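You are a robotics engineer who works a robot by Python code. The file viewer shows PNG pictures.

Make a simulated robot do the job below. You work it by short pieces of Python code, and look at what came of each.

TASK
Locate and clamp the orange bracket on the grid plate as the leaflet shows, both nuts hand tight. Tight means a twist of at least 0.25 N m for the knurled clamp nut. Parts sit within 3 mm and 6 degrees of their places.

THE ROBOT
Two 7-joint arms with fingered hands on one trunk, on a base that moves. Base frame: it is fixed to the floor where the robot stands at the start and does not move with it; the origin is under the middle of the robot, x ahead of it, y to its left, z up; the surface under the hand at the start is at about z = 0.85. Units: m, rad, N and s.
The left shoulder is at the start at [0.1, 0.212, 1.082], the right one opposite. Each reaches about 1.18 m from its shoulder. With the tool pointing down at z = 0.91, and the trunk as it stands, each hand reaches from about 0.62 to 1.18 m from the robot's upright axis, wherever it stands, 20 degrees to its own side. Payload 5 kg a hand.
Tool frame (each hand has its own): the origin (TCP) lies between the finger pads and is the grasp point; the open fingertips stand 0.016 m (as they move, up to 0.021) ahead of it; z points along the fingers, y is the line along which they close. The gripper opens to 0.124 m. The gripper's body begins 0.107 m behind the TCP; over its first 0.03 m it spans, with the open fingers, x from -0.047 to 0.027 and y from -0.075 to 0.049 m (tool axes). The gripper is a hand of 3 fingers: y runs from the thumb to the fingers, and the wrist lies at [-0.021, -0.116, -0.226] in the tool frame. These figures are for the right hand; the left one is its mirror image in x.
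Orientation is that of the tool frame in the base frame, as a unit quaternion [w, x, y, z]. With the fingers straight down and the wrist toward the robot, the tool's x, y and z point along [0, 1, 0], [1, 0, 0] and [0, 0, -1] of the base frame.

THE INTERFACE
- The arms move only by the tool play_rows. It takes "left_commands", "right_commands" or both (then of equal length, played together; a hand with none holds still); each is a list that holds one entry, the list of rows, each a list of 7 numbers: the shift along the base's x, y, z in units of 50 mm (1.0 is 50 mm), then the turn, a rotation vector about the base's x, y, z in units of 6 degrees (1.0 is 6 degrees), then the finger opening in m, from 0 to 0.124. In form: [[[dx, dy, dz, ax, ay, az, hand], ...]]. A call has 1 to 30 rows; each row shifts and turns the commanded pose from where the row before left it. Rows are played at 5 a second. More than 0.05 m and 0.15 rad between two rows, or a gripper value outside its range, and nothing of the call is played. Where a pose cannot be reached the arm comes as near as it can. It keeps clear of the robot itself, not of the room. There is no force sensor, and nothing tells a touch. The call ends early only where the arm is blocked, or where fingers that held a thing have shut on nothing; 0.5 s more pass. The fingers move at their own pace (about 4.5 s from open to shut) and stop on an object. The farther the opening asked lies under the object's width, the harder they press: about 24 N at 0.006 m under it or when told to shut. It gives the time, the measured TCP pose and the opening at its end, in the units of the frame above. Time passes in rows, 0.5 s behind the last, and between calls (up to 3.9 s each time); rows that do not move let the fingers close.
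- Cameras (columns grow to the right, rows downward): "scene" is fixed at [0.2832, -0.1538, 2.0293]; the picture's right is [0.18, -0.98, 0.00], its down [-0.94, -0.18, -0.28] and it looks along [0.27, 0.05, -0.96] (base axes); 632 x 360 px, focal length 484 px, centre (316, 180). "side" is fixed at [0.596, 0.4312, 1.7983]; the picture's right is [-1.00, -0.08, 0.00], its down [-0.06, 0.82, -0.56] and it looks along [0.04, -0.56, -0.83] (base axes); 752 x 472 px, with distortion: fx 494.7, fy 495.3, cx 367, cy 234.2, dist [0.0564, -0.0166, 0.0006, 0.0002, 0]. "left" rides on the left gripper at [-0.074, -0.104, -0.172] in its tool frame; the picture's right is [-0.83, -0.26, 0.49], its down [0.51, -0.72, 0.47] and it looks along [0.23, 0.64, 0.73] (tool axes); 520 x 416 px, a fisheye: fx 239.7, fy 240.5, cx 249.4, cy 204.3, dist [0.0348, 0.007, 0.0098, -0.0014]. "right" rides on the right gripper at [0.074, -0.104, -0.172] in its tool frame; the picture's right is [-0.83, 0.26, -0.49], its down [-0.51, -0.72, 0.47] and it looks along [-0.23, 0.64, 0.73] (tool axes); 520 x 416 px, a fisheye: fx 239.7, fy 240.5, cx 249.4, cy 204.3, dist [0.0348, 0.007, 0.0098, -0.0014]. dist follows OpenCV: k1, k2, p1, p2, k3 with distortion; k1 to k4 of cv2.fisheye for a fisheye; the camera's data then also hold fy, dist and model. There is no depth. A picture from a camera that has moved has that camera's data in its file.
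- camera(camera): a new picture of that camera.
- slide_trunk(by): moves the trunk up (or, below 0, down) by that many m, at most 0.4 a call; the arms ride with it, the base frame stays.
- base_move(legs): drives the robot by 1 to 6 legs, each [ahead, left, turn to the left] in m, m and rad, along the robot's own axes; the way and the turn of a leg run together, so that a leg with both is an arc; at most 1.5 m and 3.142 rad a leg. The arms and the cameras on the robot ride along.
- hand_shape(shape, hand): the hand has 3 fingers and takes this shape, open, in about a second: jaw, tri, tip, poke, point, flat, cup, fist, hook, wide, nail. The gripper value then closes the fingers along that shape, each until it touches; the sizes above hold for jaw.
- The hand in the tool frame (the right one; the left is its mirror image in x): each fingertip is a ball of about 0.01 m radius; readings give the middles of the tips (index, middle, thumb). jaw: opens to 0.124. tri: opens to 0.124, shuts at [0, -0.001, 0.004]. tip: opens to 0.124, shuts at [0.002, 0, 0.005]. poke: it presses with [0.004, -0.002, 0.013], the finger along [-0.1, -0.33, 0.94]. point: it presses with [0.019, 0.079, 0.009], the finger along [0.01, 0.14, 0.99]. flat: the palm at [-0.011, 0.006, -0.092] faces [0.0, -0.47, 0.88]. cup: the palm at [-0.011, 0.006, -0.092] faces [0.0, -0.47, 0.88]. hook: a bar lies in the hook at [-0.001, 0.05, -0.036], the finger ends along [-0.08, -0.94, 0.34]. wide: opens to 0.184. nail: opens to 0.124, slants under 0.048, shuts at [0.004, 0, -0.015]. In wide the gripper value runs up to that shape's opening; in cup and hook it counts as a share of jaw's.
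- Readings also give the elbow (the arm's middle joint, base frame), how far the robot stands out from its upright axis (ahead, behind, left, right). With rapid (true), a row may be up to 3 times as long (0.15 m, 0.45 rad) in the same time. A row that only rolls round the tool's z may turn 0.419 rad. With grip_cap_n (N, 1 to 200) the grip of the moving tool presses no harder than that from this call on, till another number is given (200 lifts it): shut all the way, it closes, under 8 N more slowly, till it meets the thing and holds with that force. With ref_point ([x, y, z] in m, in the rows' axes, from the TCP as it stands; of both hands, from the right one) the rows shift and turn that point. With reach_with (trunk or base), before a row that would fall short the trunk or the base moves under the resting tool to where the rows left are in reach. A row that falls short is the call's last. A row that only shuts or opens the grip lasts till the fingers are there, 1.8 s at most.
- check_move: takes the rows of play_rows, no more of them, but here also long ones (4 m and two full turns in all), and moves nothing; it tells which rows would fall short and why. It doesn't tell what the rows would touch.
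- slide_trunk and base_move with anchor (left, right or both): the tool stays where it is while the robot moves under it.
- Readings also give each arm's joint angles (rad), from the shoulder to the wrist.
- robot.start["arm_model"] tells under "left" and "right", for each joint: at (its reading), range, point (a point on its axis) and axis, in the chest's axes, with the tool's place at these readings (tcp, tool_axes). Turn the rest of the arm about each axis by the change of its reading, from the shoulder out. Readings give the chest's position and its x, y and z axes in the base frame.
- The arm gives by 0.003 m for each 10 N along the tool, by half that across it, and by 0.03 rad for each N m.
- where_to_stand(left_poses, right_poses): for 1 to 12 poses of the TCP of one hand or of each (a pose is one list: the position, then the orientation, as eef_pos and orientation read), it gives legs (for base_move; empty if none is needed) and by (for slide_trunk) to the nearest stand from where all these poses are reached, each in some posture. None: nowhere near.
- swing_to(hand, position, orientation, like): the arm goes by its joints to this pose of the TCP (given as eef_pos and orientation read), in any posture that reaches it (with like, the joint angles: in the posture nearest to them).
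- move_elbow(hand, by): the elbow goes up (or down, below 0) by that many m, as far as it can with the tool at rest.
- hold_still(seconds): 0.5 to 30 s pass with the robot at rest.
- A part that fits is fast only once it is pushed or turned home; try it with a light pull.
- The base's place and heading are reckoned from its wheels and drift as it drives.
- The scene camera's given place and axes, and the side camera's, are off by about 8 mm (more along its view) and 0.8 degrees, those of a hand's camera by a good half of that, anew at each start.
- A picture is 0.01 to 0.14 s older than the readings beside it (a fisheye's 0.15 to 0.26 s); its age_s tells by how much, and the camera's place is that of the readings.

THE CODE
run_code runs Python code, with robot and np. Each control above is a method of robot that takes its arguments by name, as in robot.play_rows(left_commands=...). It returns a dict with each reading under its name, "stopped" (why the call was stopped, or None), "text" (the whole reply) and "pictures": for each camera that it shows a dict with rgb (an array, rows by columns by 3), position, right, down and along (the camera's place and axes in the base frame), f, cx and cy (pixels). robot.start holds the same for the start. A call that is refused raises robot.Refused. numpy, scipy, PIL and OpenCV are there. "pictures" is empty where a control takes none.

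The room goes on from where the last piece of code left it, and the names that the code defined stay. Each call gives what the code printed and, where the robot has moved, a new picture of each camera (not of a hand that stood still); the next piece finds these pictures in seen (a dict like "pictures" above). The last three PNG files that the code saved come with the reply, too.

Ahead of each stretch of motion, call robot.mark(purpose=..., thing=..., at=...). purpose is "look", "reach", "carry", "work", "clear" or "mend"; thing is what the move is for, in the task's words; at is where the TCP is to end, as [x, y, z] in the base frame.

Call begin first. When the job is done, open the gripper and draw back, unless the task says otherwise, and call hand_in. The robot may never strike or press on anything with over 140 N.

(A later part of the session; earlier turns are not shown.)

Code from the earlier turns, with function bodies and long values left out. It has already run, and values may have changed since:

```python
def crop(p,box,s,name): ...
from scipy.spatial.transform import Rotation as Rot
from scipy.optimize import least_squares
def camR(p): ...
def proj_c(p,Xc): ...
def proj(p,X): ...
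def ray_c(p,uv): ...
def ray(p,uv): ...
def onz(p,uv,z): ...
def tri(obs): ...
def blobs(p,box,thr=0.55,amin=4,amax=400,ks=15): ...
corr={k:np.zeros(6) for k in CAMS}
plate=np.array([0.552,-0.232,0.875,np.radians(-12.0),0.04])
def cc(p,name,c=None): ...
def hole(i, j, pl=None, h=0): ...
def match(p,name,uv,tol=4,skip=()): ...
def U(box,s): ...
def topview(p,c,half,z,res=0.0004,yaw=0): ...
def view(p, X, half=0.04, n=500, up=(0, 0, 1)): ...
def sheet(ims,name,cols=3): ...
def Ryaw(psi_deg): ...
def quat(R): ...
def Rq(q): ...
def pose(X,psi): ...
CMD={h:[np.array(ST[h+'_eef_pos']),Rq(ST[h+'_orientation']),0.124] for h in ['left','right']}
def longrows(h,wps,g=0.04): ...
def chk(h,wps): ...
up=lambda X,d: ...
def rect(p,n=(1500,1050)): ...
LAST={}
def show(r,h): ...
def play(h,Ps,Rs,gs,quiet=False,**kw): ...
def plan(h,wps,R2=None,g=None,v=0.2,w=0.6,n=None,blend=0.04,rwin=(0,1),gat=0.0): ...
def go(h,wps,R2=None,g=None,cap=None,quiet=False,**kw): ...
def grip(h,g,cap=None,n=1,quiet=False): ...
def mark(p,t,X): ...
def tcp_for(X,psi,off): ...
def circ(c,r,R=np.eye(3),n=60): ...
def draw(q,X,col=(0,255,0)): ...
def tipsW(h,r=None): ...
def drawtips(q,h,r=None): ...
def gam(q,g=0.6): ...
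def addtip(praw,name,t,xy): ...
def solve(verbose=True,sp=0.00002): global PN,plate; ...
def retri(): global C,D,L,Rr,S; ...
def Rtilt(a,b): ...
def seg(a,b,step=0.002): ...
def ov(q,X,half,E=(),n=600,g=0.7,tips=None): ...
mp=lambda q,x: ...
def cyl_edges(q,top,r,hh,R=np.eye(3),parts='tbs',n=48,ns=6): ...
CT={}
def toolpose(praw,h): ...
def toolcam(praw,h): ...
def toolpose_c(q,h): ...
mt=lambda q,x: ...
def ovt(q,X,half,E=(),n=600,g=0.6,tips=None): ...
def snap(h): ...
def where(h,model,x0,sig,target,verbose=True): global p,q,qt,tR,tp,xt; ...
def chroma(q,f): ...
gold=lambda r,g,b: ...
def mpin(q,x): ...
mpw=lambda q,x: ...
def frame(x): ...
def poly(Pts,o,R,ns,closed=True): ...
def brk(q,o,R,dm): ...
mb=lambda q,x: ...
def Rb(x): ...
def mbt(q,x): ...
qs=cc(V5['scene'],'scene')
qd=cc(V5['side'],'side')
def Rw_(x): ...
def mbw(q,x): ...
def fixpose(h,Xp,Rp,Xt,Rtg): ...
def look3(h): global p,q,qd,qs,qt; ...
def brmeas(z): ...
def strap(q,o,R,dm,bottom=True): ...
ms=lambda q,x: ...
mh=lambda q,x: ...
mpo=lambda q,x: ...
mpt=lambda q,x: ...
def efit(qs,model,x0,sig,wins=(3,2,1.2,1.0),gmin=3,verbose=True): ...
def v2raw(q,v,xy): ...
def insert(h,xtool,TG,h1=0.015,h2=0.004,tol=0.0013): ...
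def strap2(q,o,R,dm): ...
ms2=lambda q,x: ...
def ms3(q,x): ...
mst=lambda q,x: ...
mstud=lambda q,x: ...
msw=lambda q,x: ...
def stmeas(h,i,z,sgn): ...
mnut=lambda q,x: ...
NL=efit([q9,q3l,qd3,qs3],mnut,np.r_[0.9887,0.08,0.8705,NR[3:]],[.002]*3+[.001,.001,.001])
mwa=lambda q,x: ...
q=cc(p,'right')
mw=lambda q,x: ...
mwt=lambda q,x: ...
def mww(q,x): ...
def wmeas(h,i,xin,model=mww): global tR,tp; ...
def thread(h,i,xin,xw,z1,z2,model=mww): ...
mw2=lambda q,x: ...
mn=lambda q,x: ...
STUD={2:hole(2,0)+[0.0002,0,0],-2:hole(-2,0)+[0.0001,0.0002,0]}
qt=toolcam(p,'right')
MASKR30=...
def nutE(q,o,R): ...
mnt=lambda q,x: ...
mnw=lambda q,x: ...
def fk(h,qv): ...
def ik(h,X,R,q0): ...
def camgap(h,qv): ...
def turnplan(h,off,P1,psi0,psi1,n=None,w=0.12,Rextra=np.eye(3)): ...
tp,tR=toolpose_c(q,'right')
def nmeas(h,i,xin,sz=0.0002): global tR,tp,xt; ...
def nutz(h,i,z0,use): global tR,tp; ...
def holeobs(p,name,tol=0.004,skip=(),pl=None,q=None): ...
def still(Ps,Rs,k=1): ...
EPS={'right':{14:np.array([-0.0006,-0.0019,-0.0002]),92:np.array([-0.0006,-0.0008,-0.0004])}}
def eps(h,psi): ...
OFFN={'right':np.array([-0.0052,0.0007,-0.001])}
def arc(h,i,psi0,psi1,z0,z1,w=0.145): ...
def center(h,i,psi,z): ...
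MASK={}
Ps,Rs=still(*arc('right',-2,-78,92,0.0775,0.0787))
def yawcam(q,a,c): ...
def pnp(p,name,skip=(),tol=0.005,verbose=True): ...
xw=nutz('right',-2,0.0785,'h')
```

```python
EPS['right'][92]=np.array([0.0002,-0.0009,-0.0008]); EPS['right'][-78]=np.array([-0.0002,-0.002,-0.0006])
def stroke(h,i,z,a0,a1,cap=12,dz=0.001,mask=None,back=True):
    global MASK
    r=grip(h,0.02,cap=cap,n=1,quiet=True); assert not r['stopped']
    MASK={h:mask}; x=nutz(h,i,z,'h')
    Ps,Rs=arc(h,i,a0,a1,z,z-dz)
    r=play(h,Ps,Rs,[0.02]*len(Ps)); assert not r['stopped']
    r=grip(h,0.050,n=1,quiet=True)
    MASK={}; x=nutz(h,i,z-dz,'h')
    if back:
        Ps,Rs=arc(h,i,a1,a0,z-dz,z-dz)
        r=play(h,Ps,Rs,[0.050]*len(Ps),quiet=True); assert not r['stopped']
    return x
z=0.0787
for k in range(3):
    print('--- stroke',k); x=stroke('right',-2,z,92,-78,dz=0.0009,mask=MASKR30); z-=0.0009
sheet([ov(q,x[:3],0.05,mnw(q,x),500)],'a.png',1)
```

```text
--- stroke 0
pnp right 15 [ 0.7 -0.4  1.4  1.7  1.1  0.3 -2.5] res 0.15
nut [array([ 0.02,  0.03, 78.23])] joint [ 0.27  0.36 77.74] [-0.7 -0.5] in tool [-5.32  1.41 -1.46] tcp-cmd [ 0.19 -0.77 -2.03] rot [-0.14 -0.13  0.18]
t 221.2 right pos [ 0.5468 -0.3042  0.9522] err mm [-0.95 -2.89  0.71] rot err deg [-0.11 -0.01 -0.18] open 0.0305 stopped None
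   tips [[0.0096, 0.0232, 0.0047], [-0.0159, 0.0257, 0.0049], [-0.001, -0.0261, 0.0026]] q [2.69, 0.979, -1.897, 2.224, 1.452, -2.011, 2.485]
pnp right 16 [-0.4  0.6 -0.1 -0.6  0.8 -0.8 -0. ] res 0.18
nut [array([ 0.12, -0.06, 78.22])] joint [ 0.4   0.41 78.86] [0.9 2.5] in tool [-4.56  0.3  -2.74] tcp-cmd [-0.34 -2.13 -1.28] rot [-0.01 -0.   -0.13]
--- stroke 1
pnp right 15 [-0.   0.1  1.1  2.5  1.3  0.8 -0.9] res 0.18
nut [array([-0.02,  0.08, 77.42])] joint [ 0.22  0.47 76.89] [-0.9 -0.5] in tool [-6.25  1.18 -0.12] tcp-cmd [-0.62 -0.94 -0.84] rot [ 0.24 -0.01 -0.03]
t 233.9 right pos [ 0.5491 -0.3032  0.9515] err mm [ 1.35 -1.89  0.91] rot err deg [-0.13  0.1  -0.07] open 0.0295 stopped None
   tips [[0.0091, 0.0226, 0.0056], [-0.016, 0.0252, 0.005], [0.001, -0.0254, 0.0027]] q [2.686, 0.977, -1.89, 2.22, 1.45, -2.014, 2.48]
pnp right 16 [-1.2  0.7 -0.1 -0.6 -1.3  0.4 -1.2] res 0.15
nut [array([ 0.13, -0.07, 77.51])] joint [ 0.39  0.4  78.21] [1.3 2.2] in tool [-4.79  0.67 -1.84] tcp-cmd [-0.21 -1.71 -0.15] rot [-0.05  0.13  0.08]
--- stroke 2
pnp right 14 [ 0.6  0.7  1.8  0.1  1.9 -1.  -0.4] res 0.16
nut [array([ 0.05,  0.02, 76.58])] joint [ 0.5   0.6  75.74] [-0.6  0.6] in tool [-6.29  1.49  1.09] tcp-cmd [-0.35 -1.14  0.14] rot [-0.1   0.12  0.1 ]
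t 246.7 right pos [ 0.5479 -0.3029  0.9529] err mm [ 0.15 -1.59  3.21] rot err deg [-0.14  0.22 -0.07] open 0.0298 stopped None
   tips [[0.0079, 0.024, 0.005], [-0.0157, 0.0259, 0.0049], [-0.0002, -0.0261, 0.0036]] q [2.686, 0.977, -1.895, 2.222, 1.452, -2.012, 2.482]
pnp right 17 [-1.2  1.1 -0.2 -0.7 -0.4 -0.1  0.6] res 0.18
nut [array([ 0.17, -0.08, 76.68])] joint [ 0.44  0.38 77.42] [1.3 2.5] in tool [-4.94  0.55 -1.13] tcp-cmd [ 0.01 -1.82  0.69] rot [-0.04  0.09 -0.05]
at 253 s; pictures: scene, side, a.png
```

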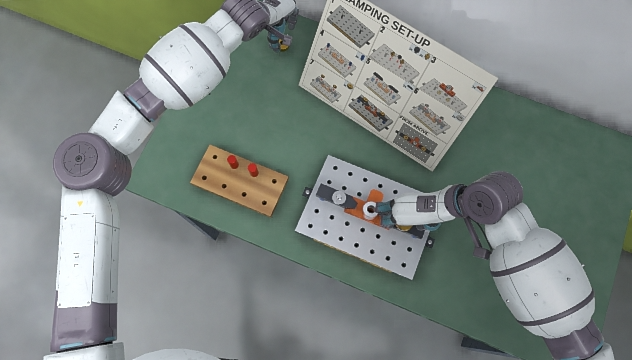

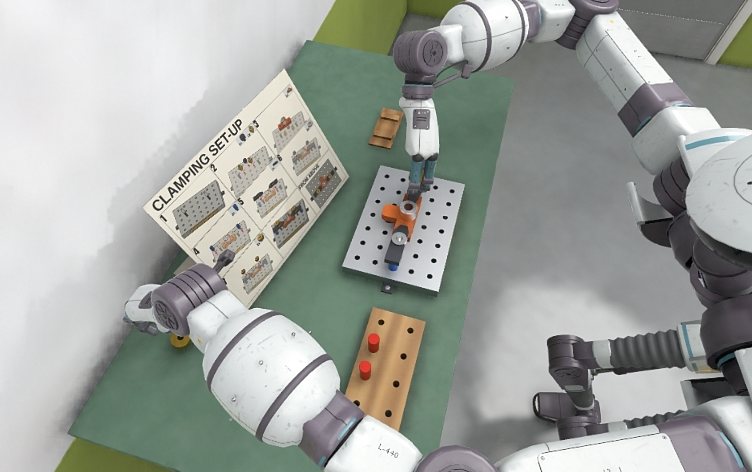

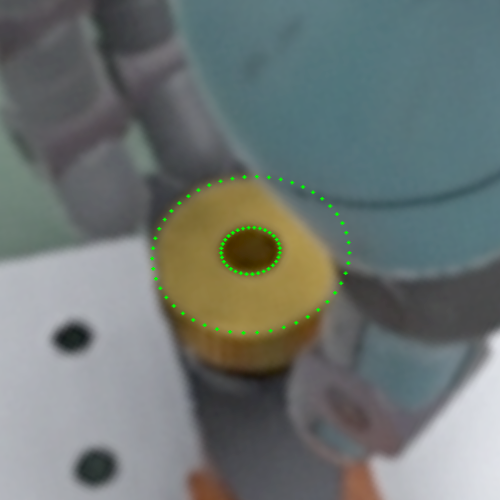

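```python
def nutz1(h,i,z0):
    global tp,tR
    look3(h); tp,tR=toolpose_c(q,h)
    x=efit([q],mnw,np.r_[up(STUD[i],z0),0,0],[.0002,.0002,.004,.01,.01],wins=(2.5,1.5,1,1),verbose=False)
    print('   nut z %.2f'%((x[2]-plate[2])*1e3),'in tool',(tR.T@(x[:3]-tp)*1e3).round(2),'tcp-cmd',((tp-CMD[h][0])*1e3).round(2),'rot',np.degrees(Rot.from_matrix(tR@CMD[h][1].T).as_rotvec()).round(2)); return x
def stroke(h,i,z,a0,a1,cap=12,dz=0.00083,mask=None,zprev=None):
    global MASK
    r=grip(h,0.02,cap=cap,n=1,quiet=True); assert not r['stopped']
    MASK={h:mask}; x=nutz1(h,i,z)
    Ps,Rs=arc(h,i,a0,a1,z,z-dz)
    r=play(h,Ps,Rs,[0.02]*len(Ps)); assert not r['stopped']
    r=grip(h,0.050,n=1,quiet=True)
    MASK={}; x=nutz1(h,i,z-dz)
    de=(tp-CMD[h][0]-eps(h,a1))*[0.4,0.4,0.9]
    assert np.abs(de).max()<0.004
    for k in EPS[h]: EPS[h][k]=EPS[h][k]+de
    zn=x[2]-plate[2]
    if zprev is not None and zprev-zn<0.55*dz: return zn,False
    Ps,Rs=arc(h,i,a1,a0,z-dz,z-dz)
    r=play(h,Ps,Rs,[0.050]*len(Ps),quiet=True); assert not r['stopped']
    return zn,True
for k in EPS['right']: EPS['right'][k]=EPS['right'][k]+[0,0,0.0012]
zn=0.07668
for k in range(4):
    print('--- stroke',k); zn,more=stroke('right',-2,z,92,-78,mask=MASKR30,zprev=zn); z-=0.00083
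    if not more: break
sheet([ov(q,up(STUD[-2],0.06),0.05,(),500)],'a.png',1)
```

```text
--- stroke 0
pnp right 15 [ 0.1  0.9  2.2  0.8  0.9  0.1 -2. ] res 0.15
   nut z 75.99 in tool [-4.69  1.28  0.17] tcp-cmd [ 0.81 -1.51  0.34] rot [ 0.19 -0.17 -0.24]
t 259.6 right pos [ 0.5473 -0.3048  0.951 ] err mm [-0.45 -3.49  3.34] rot err deg [ 0.04 -0.34 -0.07] open 0.031 stopped None
   tips [[0.0083, 0.0242, 0.0046], [-0.0155, 0.0265, 0.0051], [-0.0001, -0.0256, 0.0025]] q [2.677, 0.983, -1.885, 2.229, 1.442, -2.012, 2.485]
pnp right 17 [-2.   0.5 -0.8  0.8  0.4  0.1 -1.8] res 0.19
   nut z 75.86 in tool [-5.33  0.49  0.24] tcp-cmd [ 0.17 -2.32  2.54] rot [ 0.07 -0.06  0.16]
--- stroke 1
pnp right 15 [-0.9  1.4  1.8  2.   0.9  0.9 -1.7] res 0.12
   nut z 75.14 in tool [-4.79  1.43 -2.22] tcp-cmd [ 0.77 -1.67  0.92] rot [ 0.1   0.27 -0.1 ]
t 272.6 right pos [ 0.5483 -0.3039  0.9493] err mm [ 0.69 -2.72  4.21] rot err deg [ 0.11  0.01 -0.18] open 0.0318 stopped None
   tips [[0.0071, 0.024, 0.0053], [-0.0155, 0.0275, 0.0053], [0.0002, -0.026, 0.0031]] q [2.672, 0.981, -1.885, 2.224, 1.445, -2.011, 2.487]
pnp right 17 [-0.5  1.2 -1.2  0.2 -0.5  0.9 -0.2] res 0.14
   nut z 75.02 in tool [-5.68  1.18 -1.55] tcp-cmd [ 0.53 -1.7   2.47] rot [ 0.19  0.05 -0.11]
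--- stroke 2
pnp right 15 [-0.2  0.1  0.7  0.4  0.8 -0.3 -1.9] res 0.13
   nut z 74.20 in tool [-5.65  0.41 -1.17] tcp-cmd [ 0.16 -0.53  1.93] rot [ 0.26 -0.23 -0.11]
t 285.3 right pos [ 0.548  -0.3041  0.9492] err mm [ 0.63 -2.75  5.06] rot err deg [ 0.    0.   -0.07] open 0.0283 stopped None
   tips [[0.0087, 0.0234, 0.0055], [-0.0161, 0.0255, 0.0046], [0.0013, -0.0263, 0.0038]] q [2.683, 0.981, -1.895, 2.225, 1.447, -2.007, 2.484]
pnp right 16 [-1.6  1.1  0.1 -0.3 -1.5  0.8  0. ] res 0.23
   nut z 74.33 in tool [-4.94  0.82 -1.85] tcp-cmd [ 0.01 -1.93  2.42] rot [ 0.15  0.15 -0.03]
--- stroke 3
pnp right 15 [-0.2  1.4  1.2  0.6  1.   0.1  0.4] res 0.13
   nut z 73.22 in tool [-4.88  0.81 -1.07] tcp-cmd [ 0.87 -0.91  1.86] rot [ 0.12 -0.05 -0.02]
t 297.7 right pos [ 0.5478 -0.3032  0.9485] err mm [ 0.36 -1.84  5.15] rot err deg [ 0.02 -0.23  0.17] open 0.0271 stopped None
   tips [[0.009, 0.0234, 0.0046], [-0.016, 0.0261, 0.0068], [-0.0001, -0.0256, 0.0042]] q [2.672, 0.981, -1.887, 2.227, 1.438, -2.011, 2.484]
pnp right 18 [-0.3  2.3 -1.  -0.4  0.1  0.5  0.4] res 0.2
   nut z 73.45 in tool [-5.45  1.26 -1.06] tcp-cmd [ 0.33 -1.41  3.16] rot [-0.06 -0.2   0.12]
at 304 s; pictures: scene, right, side, a.png
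```

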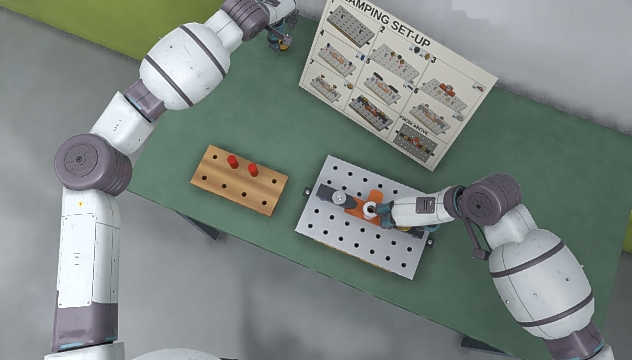

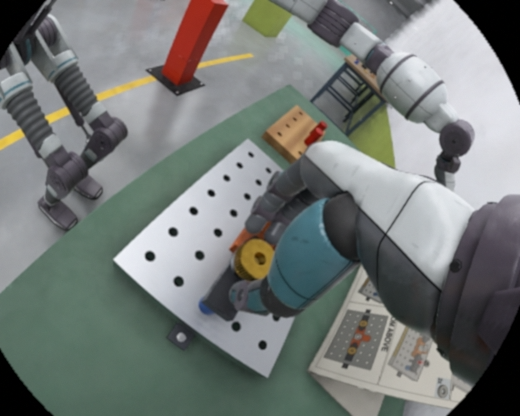

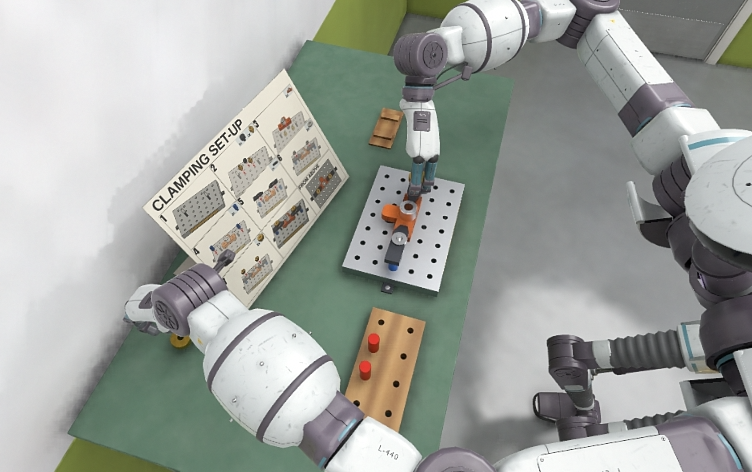

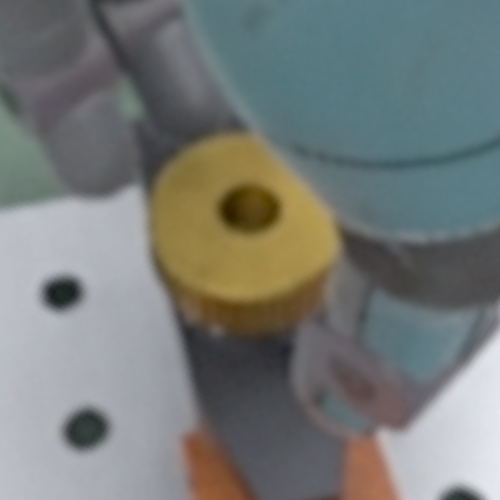

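```python
def windup(h):
    r=LAST; e=np.degrees(Rot.from_matrix(Rq(r[h+'_orientation'])@CMD[h][1].T).as_rotvec())[2]
    t=np.array(r[h+'_fingertips']); sh=((t[0,0]+t[1,0])/2-t[2,0])*1e3
    return e,sh
def tighten(h,i,z,a0,a1,nseg=4,lim=0.7):
    e0,s0=windup(h); print('start',e0,s0); As=np.linspace(a0,a1,nseg+1)
    for a,b in zip(As,As[1:]):
        dz=0.00175*(a-b)/360
        Ps,Rs=arc(h,i,a,b,z,z-dz); z-=dz
        r=play(h,Ps,Rs,[0.02]*len(Ps)); e,s=windup(h); print('psi',b,'lag',round(e,2),'shear',round(s,2))
        if r['stopped'] or e>lim or abs(s-s0)>4: return b,z,True
    return b,z,False
r=grip('right',0.02,cap=20,n=1)
MASK={'right':MASKR30}; x=nutz1('right',-2,z); im0=ovt(qt,[-0.005,0,0.003],0.05,(),600)
a,z,tight=tighten('right',-2,z,92,-78)
x=nutz1('right',-2,z)
sheet([im0,ovt(qt,[-0.005,0,0.003],0.05,(),600)],'a.png',2)
```

```text
t 305.3 right pos [ 0.5367 -0.307   0.9497] err mm [-0.14 -1.68  6.81] rot err deg [ 0.12 -0.23 -0.05] open 0.0311 stopped None
   tips [[0.009, 0.0229, 0.0032], [-0.0163, 0.026, 0.0053], [-0.0004, -0.0262, 0.0028]] q [2.477, 1.307, -1.686, 1.969, 2.224, -1.297, -0.988]
pnp right 15 [-0.7  0.8  1.4  1.3  0.5  0.6 -0.7] res 0.15
   nut z 72.45 in tool [-5.8   0.78 -0.47] tcp-cmd [ 0.18 -0.78  3.16] rot [ 0.3  -0.23 -0.14]
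start -0.05213103993783313 -3.2499999999999996
t 307.2 right pos [ 0.5365 -0.3023  0.9487] err mm [-1.54 -1.25  6.34] rot err deg [-0.19 -0.18  0.26] open 0.0295 stopped None
   tips [[0.0086, 0.0216, 0.0048], [-0.0147, 0.0268, 0.0053], [-0.0009, -0.0258, 0.0035]] q [2.494, 1.429, -1.662, 2.187, 1.785, -1.065, -0.117]
psi 49.5 lag 0.26 shear -2.15
t 309.2 right pos [ 0.5401 -0.2947  0.9476] err mm [-1.35  3.66  5.69] rot err deg [ 0.26 -0.23  0.87] open 0.028 stopped None
   tips [[0.0089, 0.0188, 0.0046], [-0.0147, 0.0268, 0.0053], [-0.002, -0.0251, 0.0028]] q [2.519, 1.396, -1.669, 2.363, 1.271, -1.25, 0.894]
psi 7.0 lag 0.87 shear -0.9
pnp right 17 [-0.4 -0.   0.7  1.3 -5.4  4.2  6.6] res 0.23
   nut z 72.79 in tool [-9.67  0.61 -0.79] tcp-cmd [-0.93  2.75  4.28] rot [ 0.58 -0.03  1.17]
at 309 s; pictures: scene, right, side, a.png
```

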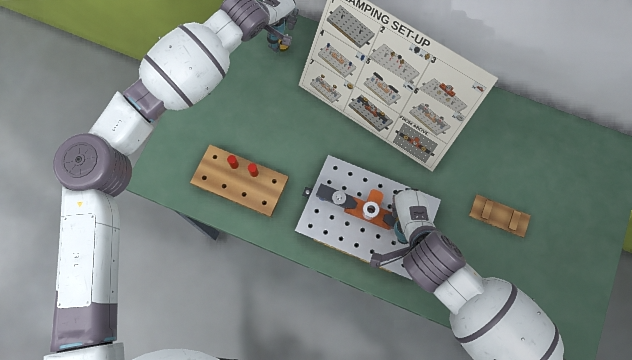

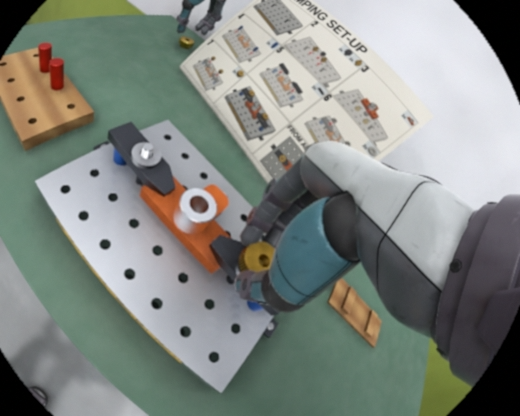

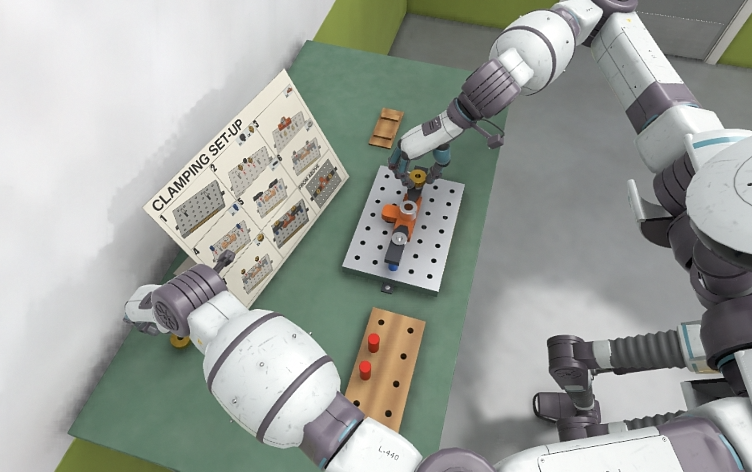

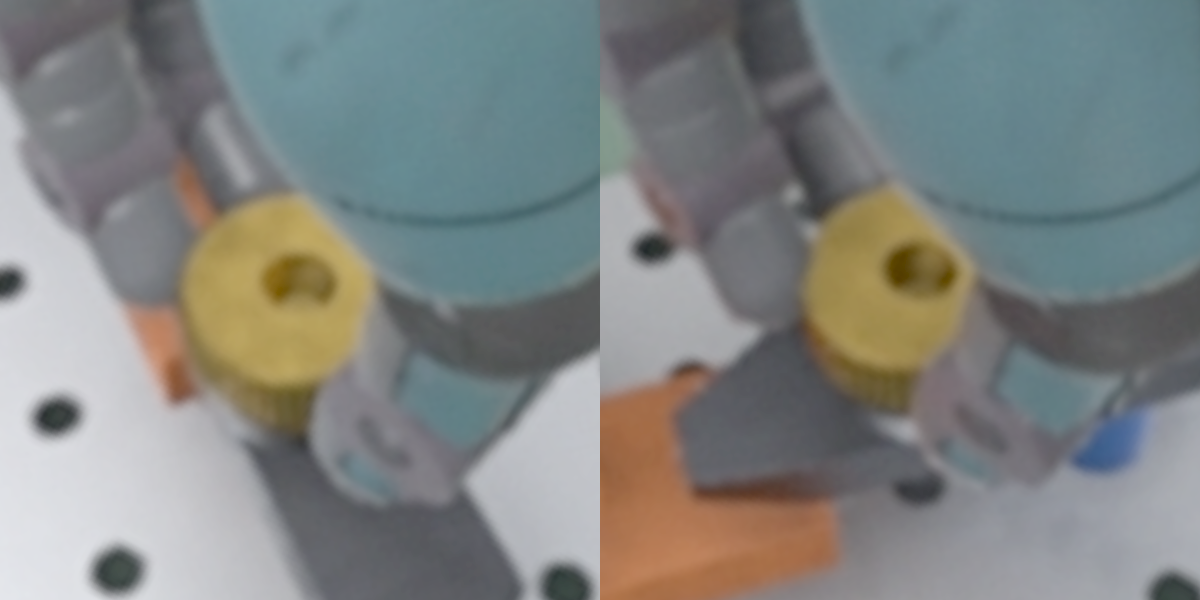

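```python
look3('right')
xsn=np.r_[hole(-2,0,h=.0448),plate[3]+np.pi/2,0,0]
xbn=np.r_[hole(0,0,h=.032),plate[3],0,0]
sheet([ov(qq,hole(-1.5,0,h=.045),0.085,msw(qq,xsn)+mbw(qq,xbn),600) for qq in (q,qd,qs)]+[ov(qs,hole(0,0),0.16,(),600)],'a.png',2)
```

```text
pnp right 17 [-0.4 -0.   0.7  1.3 -5.4  4.3  6.6] res 0.23
at 309 s; pictures: a.png
```

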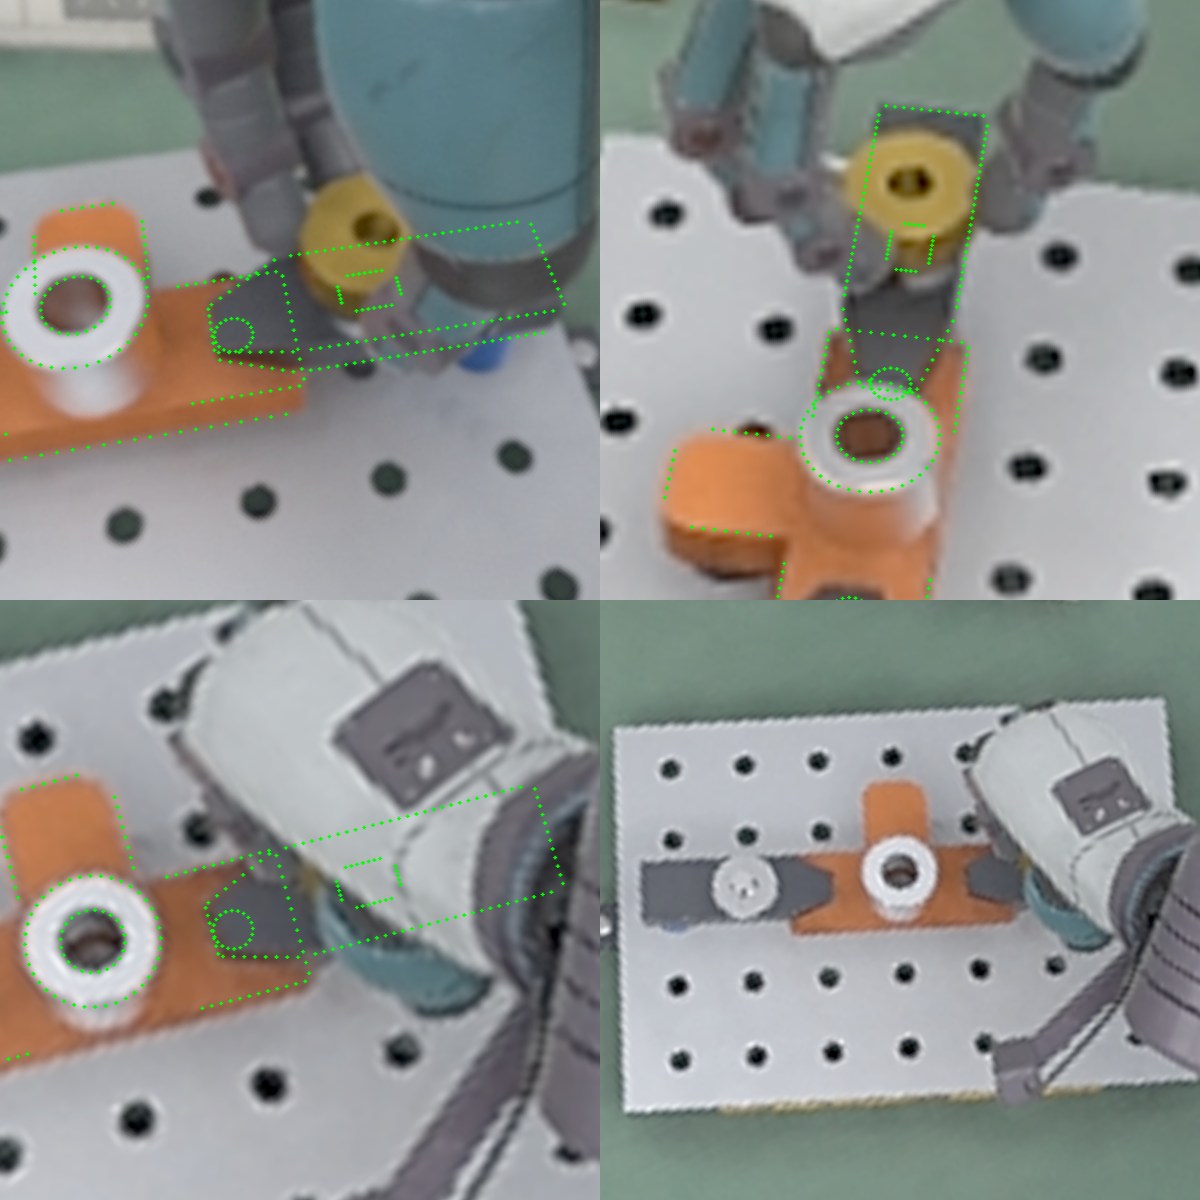

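```python
r=grip('right',0.048,n=1)
MASK={}; x=nutz1('right',-2,z)
de=(tp-CMD['right'][0]-eps('right',7))
for k in EPS['right']: EPS['right'][k]=EPS['right'][k]+de
print(de)
r=play('right',[center('right',-2,7,0.0722)],[Ryaw(7)],[0.048],quiet=True)
r=grip('right',0.02,cap=26,n=1)
MASK={'right':MASKR30}; x=nutz1('right',-2,z); im0=ov(q,up(STUD[-2],.066),0.03,(),600); qA=q; print(windup('right'))
Ps,Rs=still(*arc('right',-2,7,-5,0.0722,0.0722,w=0.07),2)
r=play('right',Ps,Rs,[0.02]*len(Ps)); print(windup('right'))
x=nutz1('right',-2,z); qB=q
sheet([im0,ov(q,up(STUD[-2],.066),0.03,(),600)],'a.png',2)
```

```text
t 310.5 right pos [ 0.5413 -0.2998  0.9485] err mm [-0.15 -1.44  6.59] rot err deg [-0.15 -0.17  0.13] open 0.0481 stopped None
   tips [[0.009, 0.0339, 0.005], [-0.0151, 0.0339, 0.005], [0.0002, -0.0355, 0.0031]] q [2.52, 1.396, -1.669, 2.36, 1.265, -1.26, 0.899]
pnp right 18 [-0.6  0.1  1.6  1.   0.1  0.4 -1.1] res 0.2
   nut z 73.03 in tool [-4.67 -0.15 -0.83] tcp-cmd [ 0.72 -2.08  4.39] rot [ 0.02 -0.12  0.08]
[ 0.0009 -0.0004  0.0009]
t 312.1 right pos [ 0.5424 -0.2993  0.9469] err mm [ 1.84 -1.38  6.  ] rot err deg [-0.16 -0.01  0.22] open 0.0299 stopped None
   tips [[0.0089, 0.0224, 0.0054], [-0.0161, 0.0251, 0.0053], [0.0002, -0.0262, 0.0027]] q [2.519, 1.398, -1.669, 2.361, 1.264, -1.258, 0.899]
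pnp right 17 [-1.5  0.2  0.1 -0.1 -0.9  0.2  1.5] res 0.16
   nut z 72.90 in tool [-5.18  0.21 -2.08] tcp-cmd [ 1.08 -2.3   4.  ] rot [-0.01 -0.05  0.19]
(np.float64(0.21839505937557513), np.float64(-3.8))
t 313.4 right pos [ 0.5426 -0.299   0.946 ] err mm [ 1.   -1.26  5.05] rot err deg [ 0.08 -0.08  0.87] open 0.0278 stopped None
   tips [[0.0094, 0.0215, 0.0053], [-0.0166, 0.0264, 0.006], [-0.0038, -0.0262, 0.0034]] q [2.583, 1.354, -1.731, 2.388, 1.194, -1.365, 1.145]
(np.float64(0.8657932774097544), np.float64(0.2000000000000001))
pnp right 18 [ 0.1 -1.9 -0.3 -1.9 -0.8 -1.4  1.5] res 0.19
   nut z 72.73 in tool [-7.01  0.73 -1.91] tcp-cmd [ 0.68 -0.35  3.98] rot [0.22 0.   0.94]
at 313 s; pictures: scene, right, side, a.png
```

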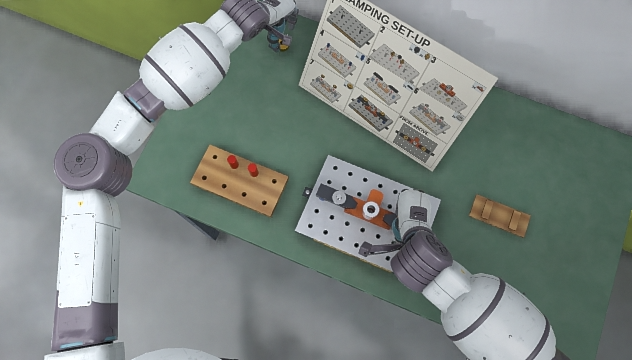

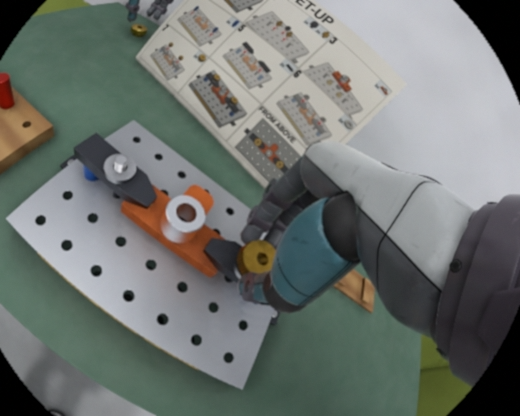

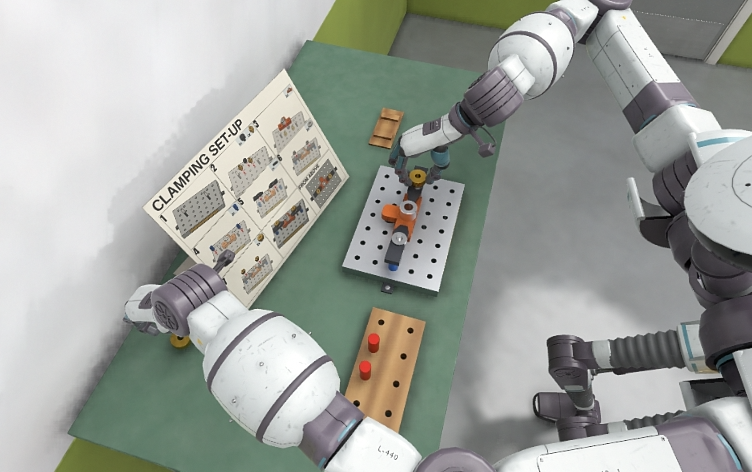

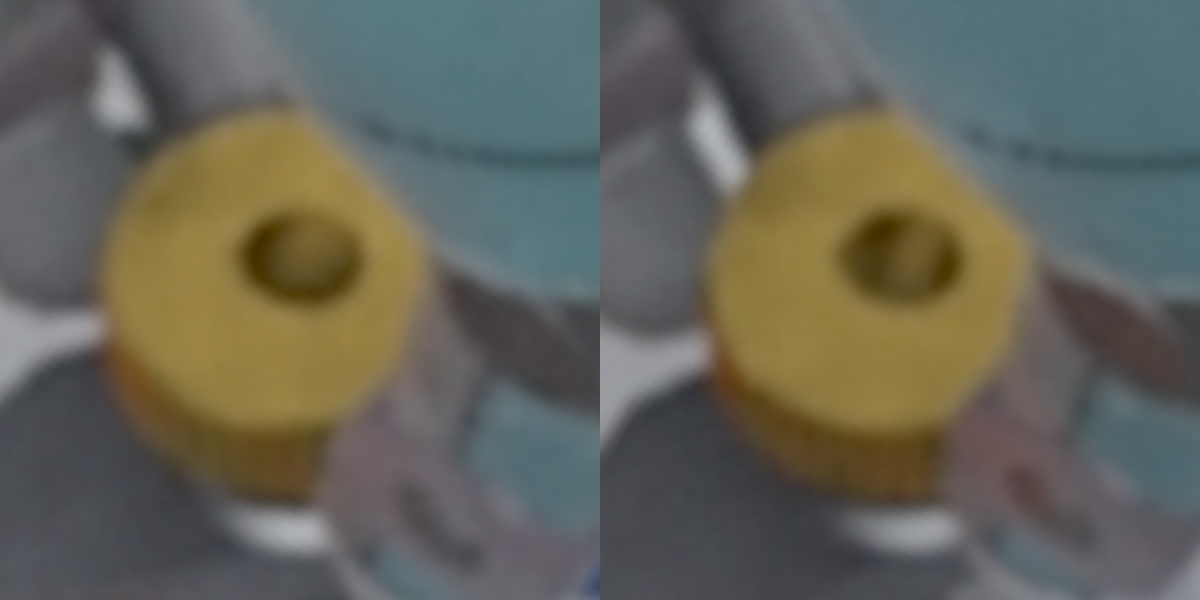

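```python
Ps,Rs=still(*arc('right',-2,-5,-11,0.0722,0.0722,w=0.06),2)
r=play('right',Ps,Rs,[0.02]*len(Ps)); print(windup('right'))
x=nutz1('right',-2,z)
c=CMD['right'][0]; PARK=np.array([0.56,-0.60,1.08])
mark('clear','knurled clamp nut',PARK)
r=grip('right',0.052,n=1); print(windup('right'))
MASK={}; x=nutz1('right',-2,z)
r=go('right',[up(c,0.06),PARK],5,0.07,v=0.28,blend=0.035,rwin=(0.15,1))
look3('left')
x=efit([qs,qd],mnw,np.r_[up(STUD[-2],0.073),0,0],[.002,.002,.003,.01,.01]); print('nut R',(x[:3]-STUD[-2])*1e3)
xs_=efit([qs,qd],msw,xsn,[.003,.003,.003,.05,.01,.01]); print('strap R',((xs_[:3]-hole(-2,0))*1e3).round(2),np.degrees(xs_[3]-xsn[3]))
tp,tR=toolpose_c(q,'left')
x1=efit([q],mnw,np.r_[NL[:2],0.8703,0,0],[.004,.004,1e-5,1e-4,1e-4],wins=(5,3,2,1.2,1)); it=tR.T@(x1[:3]-tp); print('in tool',it,'tcp-cmd',tp-CMD['left'][0])
sheet([ov(qs,hole(0,0),0.16,(),600),ov(q,x1[:3],0.05,mnw(q,x1),600)],'a.png',2)
```

```text
t 314.6 right pos [ 0.543  -0.2991  0.9459] err mm [ 0.88 -1.37  4.92] rot err deg [ 0.31 -0.19  1.02] open 0.0275 stopped None
   tips [[0.0104, 0.0205, 0.0051], [-0.0161, 0.0258, 0.0055], [-0.0038, -0.0262, 0.0034]] q [2.576, 1.33, -1.726, 2.395, 1.168, -1.429, 1.262]
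(np.float64(1.0219120357096017), np.float64(0.9499999999999998))
pnp right 18 [-0.9  0.7  0.4  0.5 -1.6  1.4 -0.4] res 0.19
   nut z 72.96 in tool [-6.59  1.21 -2.28] tcp-cmd [ 0.38 -0.63  3.85] rot [ 0.46 -0.24  1.07]
t 316.1 right pos [ 0.5424 -0.2992  0.9457] err mm [ 0.28 -1.47  4.72] rot err deg [ 0.15 -0.18  0.29] open 0.0524 stopped None
   tips [[0.0086, 0.0367, 0.0045], [-0.0147, 0.0348, 0.0053], [-0.0007, -0.0373, 0.0026]] q [2.578, 1.328, -1.726, 2.395, 1.166, -1.44, 1.274]
(np.float64(0.2883495298021348), np.float64(-2.3499999999999996))
pnp right 17 [-1.6  0.4  0.2  0.6 -1.2  1.  -0.5] res 0.24
   nut z 72.92 in tool [-5.14  1.16 -2.26] tcp-cmd [ 0.34 -2.05  3.8 ] rot [ 0.4  -0.14  0.29]
t 318.8 right pos [ 0.5599 -0.6018  1.0854] err mm [-0.1 -1.8  5.4] rot err deg [0.08 0.08 0.19] open 0.0672 stopped None
   tips [[0.0098, 0.044, 0.0047], [-0.0145, 0.0446, 0.0052], [-0.0007, -0.0449, 0.0032]] q [2.566, 1.588, -1.421, 1.801, 1.599, -1.428, 0.133]
few holes 0
fit [ 0.5426 -0.3053  0.9465  0.001   0.0044] sd [0.11 0.15 0.26 7.85 8.98] n [76, 78]
nut R [ 0.0124 -0.2291 72.4056]
fit [ 0.5427 -0.3049  0.9197  1.3764 -0.0047 -0.0035] sd [0.11 0.21 0.4  3.63 6.14 9.17] n [75, 94]
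strap R [ 0.15  0.4  45.56] 0.894694309237934
fit [ 0.9905  0.0797  0.8703 -0.      0.    ] sd [0.08 0.07 0.01 0.1  0.1 ] n [74]
in tool [0.004  0.0006 0.0387] tcp-cmd [ 0.0014  0.001  -0.    ]
at 319 s; pictures: scene, right, side, a.png
```

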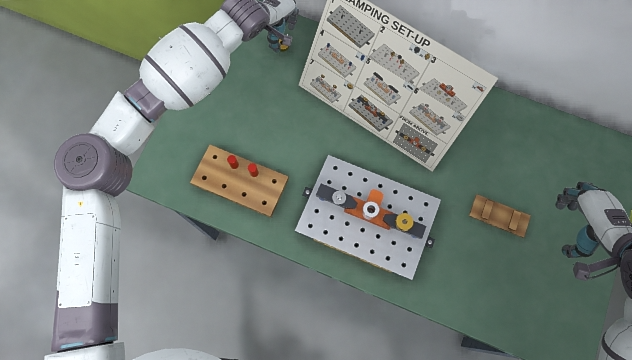

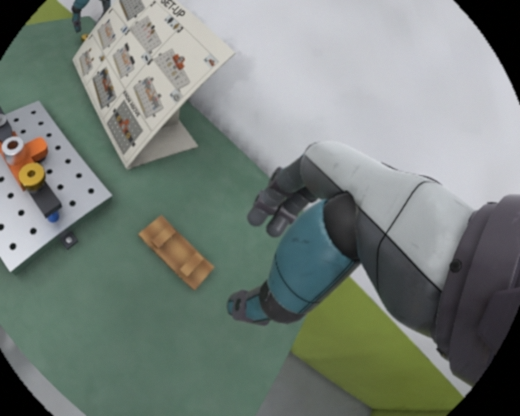

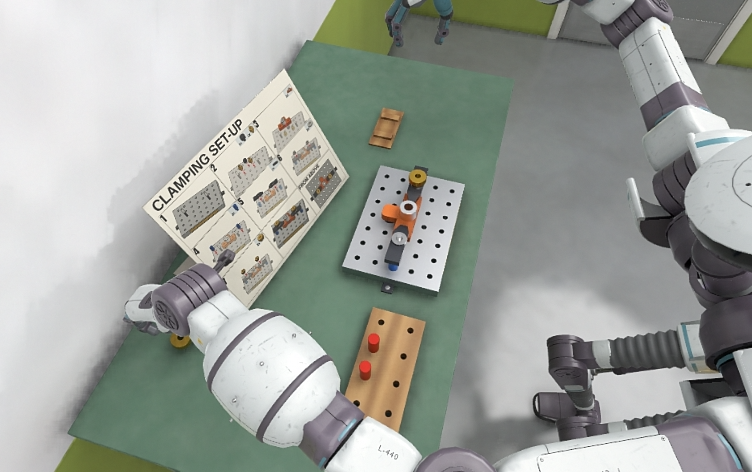

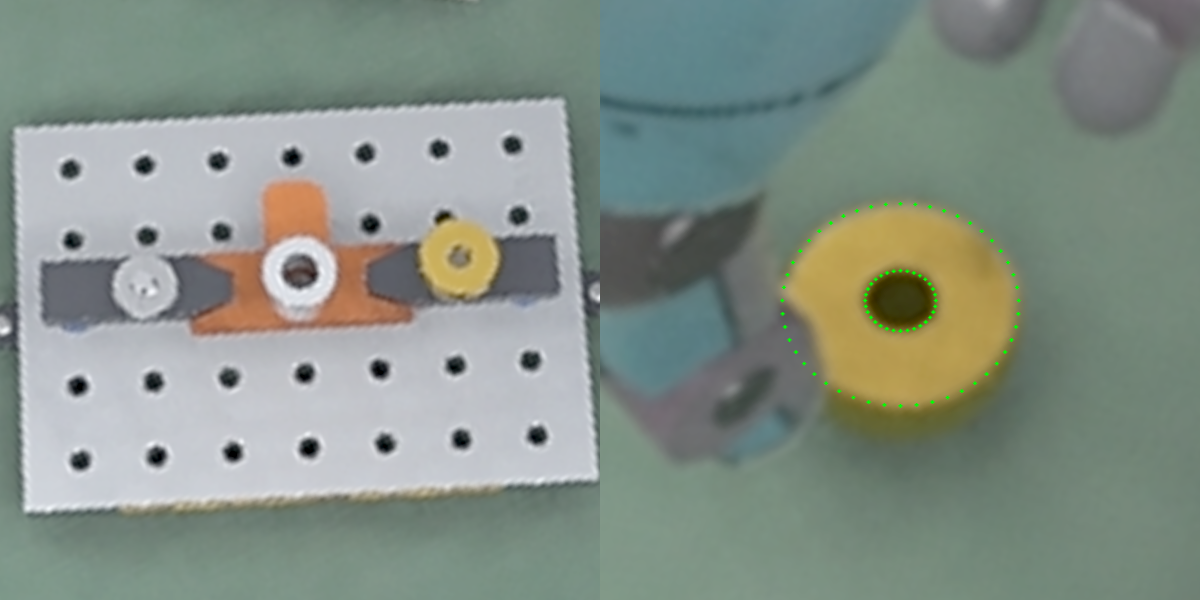

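```python
R=CMD['left'][1]; T=CMD['left'][0]+R@[it[0]-0.005,it[1]-0.001,0]; T[2]=0.8700
mark('reach','knurled clamp nut',T)
r=go('left',[up(T,0.028),T],n=5,blend=0.008)
p=snap('left'); qt=toolcam(p,'left')
xt=efit([qt],mnt,[0.005,0.001,0.0,0,0],[.002,.002,.0003,.003,.003]); im0=ovt(qt,[0.005,0,0.003],0.045,mnt(qt,xt),600)
assert np.hypot(xt[0]-0.005,xt[1]-0.001)<0.0028
r=grip('left',0.02,cap=16,n=1)
mark('carry','knurled clamp nut',hole(2,0,h=0.08))
r=go('left',[up(T,0.025)],n=3)
p=snap('left'); qt=toolcam(p,'left')
sheet([im0,ovt(qt,[0.005,0,0.003],0.045,mnt(qt,xt),600)],'a.png',2)
Pv=up(STUD[2],0.078); offL=np.array([0.005,0.001,-0.001])
chk('left',[([0.8,0.08,0.99],0)]+[(tcp_for(Pv,a,offL),a) for a in [20,50]+list(range(40,-141,-10))])
qv=np.array([2.429, 0.332, -1.52, 2.173, 1.169, -1.593, 1.637])
for ps in [-10,20,40,50,30,0,-30,-60,-90,-110,-120,-130,-140]:
    qv=ik('left',tcp_for(Pv,ps,offL),Ryaw(ps),qv); print(ps,qv.round(2),np.round(camgap('left',qv),3),fk('left',qv)[2][5])
```

```text
t 320.2 left pos [0.9884 0.0721 0.87  ] err mm [ 1.28 -1.86  0.  ] rot err deg [ 0.32 -0.03 -0.34] open 0.0525 stopped None
   tips [[-0.0091, 0.037, 0.0058], [0.0153, 0.0372, 0.0051], [-0.0001, -0.0385, 0.0049]] q [2.199, 0.363, -1.52, 0.99, 1.248, -1.023, 0.49]
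fit [ 0.0046 -0.0011  0.0003  0.0018 -0.0003] sd [0.15 0.17 0.28 2.9  2.93] n [68]
t 321.6 left pos [0.9884 0.0724 0.8705] err mm [ 1.28 -1.56  0.5 ] rot err deg [ 0.31 -0.2  -0.18] open 0.0296 stopped None
   tips [[-0.0091, 0.0228, 0.005], [0.0162, 0.0265, 0.0044], [0.0001, -0.0263, 0.0032]] q [2.199, 0.363, -1.52, 0.99, 1.248, -1.023, 0.49]
t 322.7 left pos [0.9879 0.0739 0.8952] err mm [ 0.78 -0.06  0.2 ] rot err deg [ 0.32 -0.03 -0.34] open 0.0312 stopped None
   tips [[-0.0078, 0.0227, 0.004], [0.0162, 0.0265, 0.0044], [-0.0016, -0.0244, 0.0021]] q [2.22, 0.363, -1.501, 0.99, 1.257, -1.054, 0.48]
left every row is in reach
left fingertips at the last pose, as now bent (base frame): [[0.551, -0.153, 0.947], [0.564, -0.173, 0.946], [0.593, -0.127, 0.948]]
-10 [ 2.41  0.32 -1.55  2.04  1.13 -1.55  1.56] [0.053 0.096] [ 0.464  -0.1124  1.1767]
20 [ 2.43  0.19 -1.58  1.95  1.22 -1.84  2.03] [0.076 0.079] [ 0.4608 -0.1733  1.1767]
40 [ 2.43  0.11 -1.58  1.84  1.33 -2.    2.33] [0.094 0.057] [ 0.4761 -0.2113  1.1767]
50 [ 2.48  0.08 -1.63  1.78  1.45 -2.01  2.49] [0.098 0.049] [ 0.4885 -0.2277  1.1767]
30 [ 2.5   0.15 -1.64  1.9   1.33 -1.86  2.2 ] [0.082 0.073] [ 0.4668 -0.193   1.1767]
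0 [ 2.49  0.28 -1.63  2.02  1.19 -1.58  1.75] [0.05  0.098] [ 0.4593 -0.1324  1.1767]
-30 [ 2.45  0.4  -1.6   2.06  1.19 -1.27  1.23] [0.059 0.093] [ 0.4832 -0.0763  1.1767]
-60 [ 2.35  0.48 -1.52  1.99  1.41 -1.06  0.56] [0.098 0.05 ] [ 0.5319 -0.0395  1.1767]
-90 [ 2.21  0.45 -1.37  1.85  1.74 -1.13 -0.18] [ 0.109 -0.015] [ 0.5924 -0.0321  1.1767]
-110 [ 2.15  0.39 -1.3   1.73  1.92 -1.28 -0.59] [ 0.095 -0.056] [ 0.6314 -0.0447  1.1767]
-120 [ 2.14  0.35 -1.28  1.67  1.98 -1.38 -0.78] [ 0.083 -0.073] [ 0.6487 -0.0559  1.1767]
-130 [ 2.13  0.31 -1.27  1.61  2.04 -1.48 -0.94] [ 0.068 -0.086] [ 0.6637 -0.0699  1.1767]
-140 [ 2.13  0.27 -1.26  1.55  2.08 -1.58 -1.1 ] [ 0.053 -0.096] [ 0.6761 -0.0863  1.1766]
at 323 s; pictures: scene, left, side, a.png
```

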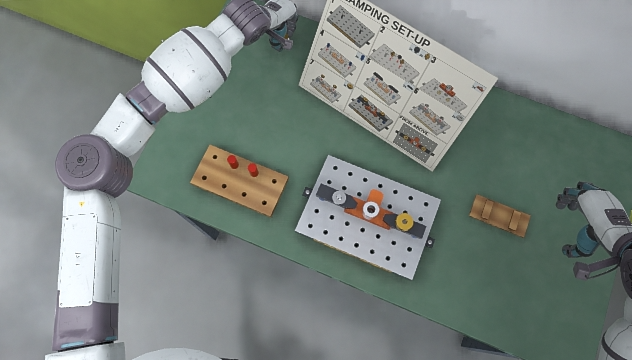

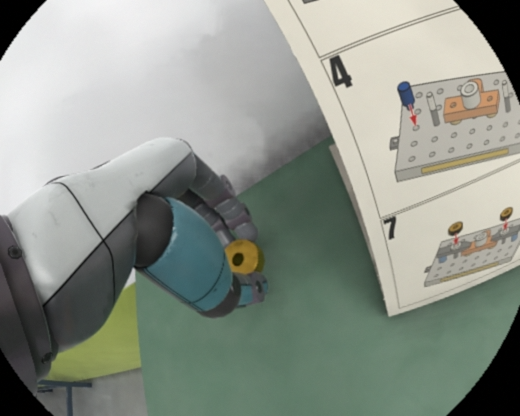

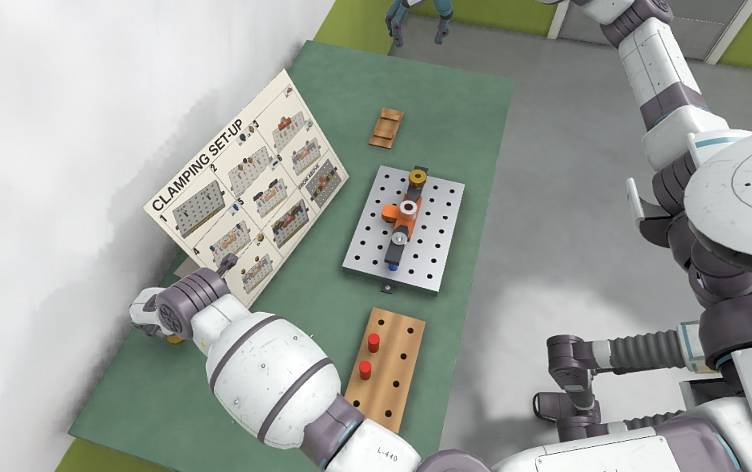

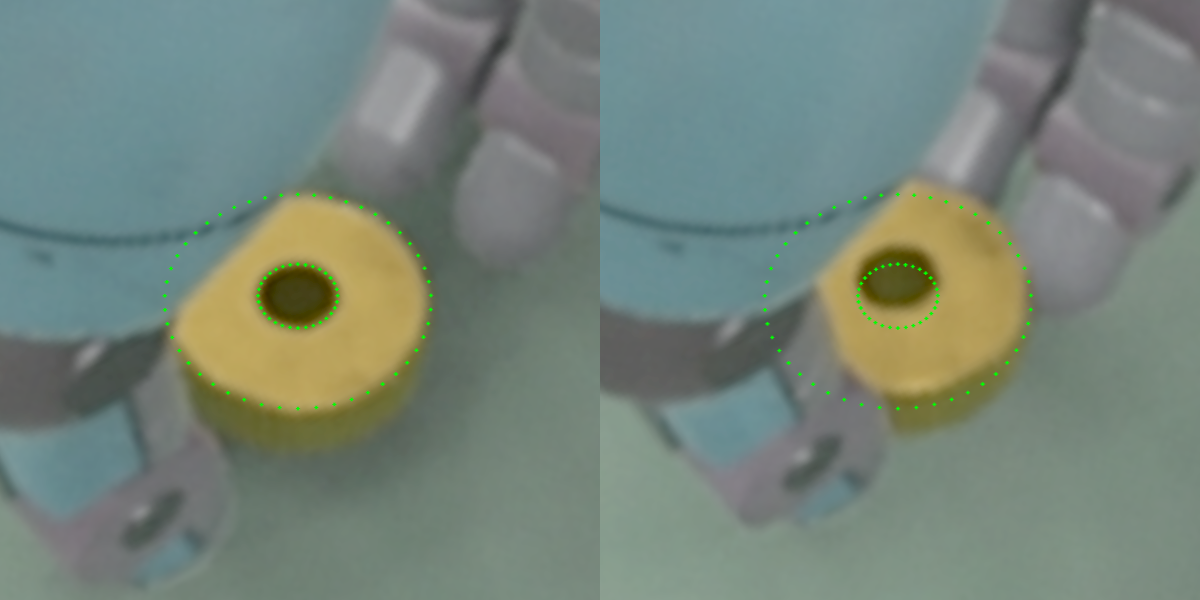

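```python
v_=view(qt,[0.005,0,0.003],0.045,600,up=(0,0,-1))
MASKL30=[v2raw(qt,v_,[(405,0),(375,90),(305,190),(218,280),(232,345),(285,400),(290,460),(230,520),(145,530),(0,380),(0,0)])]
MASK={'left':MASKL30}
xnl=efit([qt],mnt,[0.006,0.001,-0.0005,0,0],[.002,.002,.0003,.05,.05])
c=CMD['left'][0]
T=tcp_for(up(STUD[2],0.090),50,xnl[:3])-[0.0,0.0,0.0005]
Ps,Rs,gs=plan('left',[[c[0]-0.02,c[1],0.97],[0.78,0.07,0.99],[T[0],T[1],0.99],T],50,v=0.25,blend=0.04,rwin=(0.35,0.93))
Ps,Rs=still(Ps,Rs)
r=play('left',Ps,Rs,[0.02]*len(Ps))
xw=wmeas('left',2,xnl,mnw)
e=nmeas('left',2,xnl)
sheet([ov(qq,STUD[2]+e,0.045,mnw(qq,np.r_[STUD[2]+e,0,0]),500) for qq in (q,qd,qs)],'a.png',3)
```

```text
fit [ 0.0064  0.0009 -0.0005  0.0142  0.0423] sd [ 0.15  0.19  0.29 13.45 15.93] n [54]
t 327.0 left pos [ 0.5803 -0.1539  0.9643] err mm [-0.12 -0.3   1.21] rot err deg [-0.24  0.33 -0.35] open 0.0309 stopped None
   tips [[-0.0091, 0.0228, 0.0042], [0.0162, 0.0265, 0.0044], [-0.001, -0.027, 0.0033]] q [2.608, 0.072, -1.735, 1.773, 1.56, -1.888, 2.475]
pnp left 19 [ 0.9  0.2 -0.1 -0.7 -2.   1.8  0.2] res 0.12
by tool [ 0.68  1.44 89.12] fit [ 0.54  1.68 88.89] [0.6 2.3] in tool [ 0.0067  0.001  -0.0003] tcp-cmd [ 0.46  1.42 -0.41]
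pnp left 19 [ 0.9  0.2 -0.1 -0.7 -2.   1.8  0.2] res 0.12
nut [ 0.45  1.58 89.09] in tool [ 6.53  0.97 -0.47] [1.6 1.4] tcp-cmd [ 0.46  1.42 -0.41] rot [-0.06  0.46 -0.2 ]
at 327 s; pictures: scene, left, side, a.png
```

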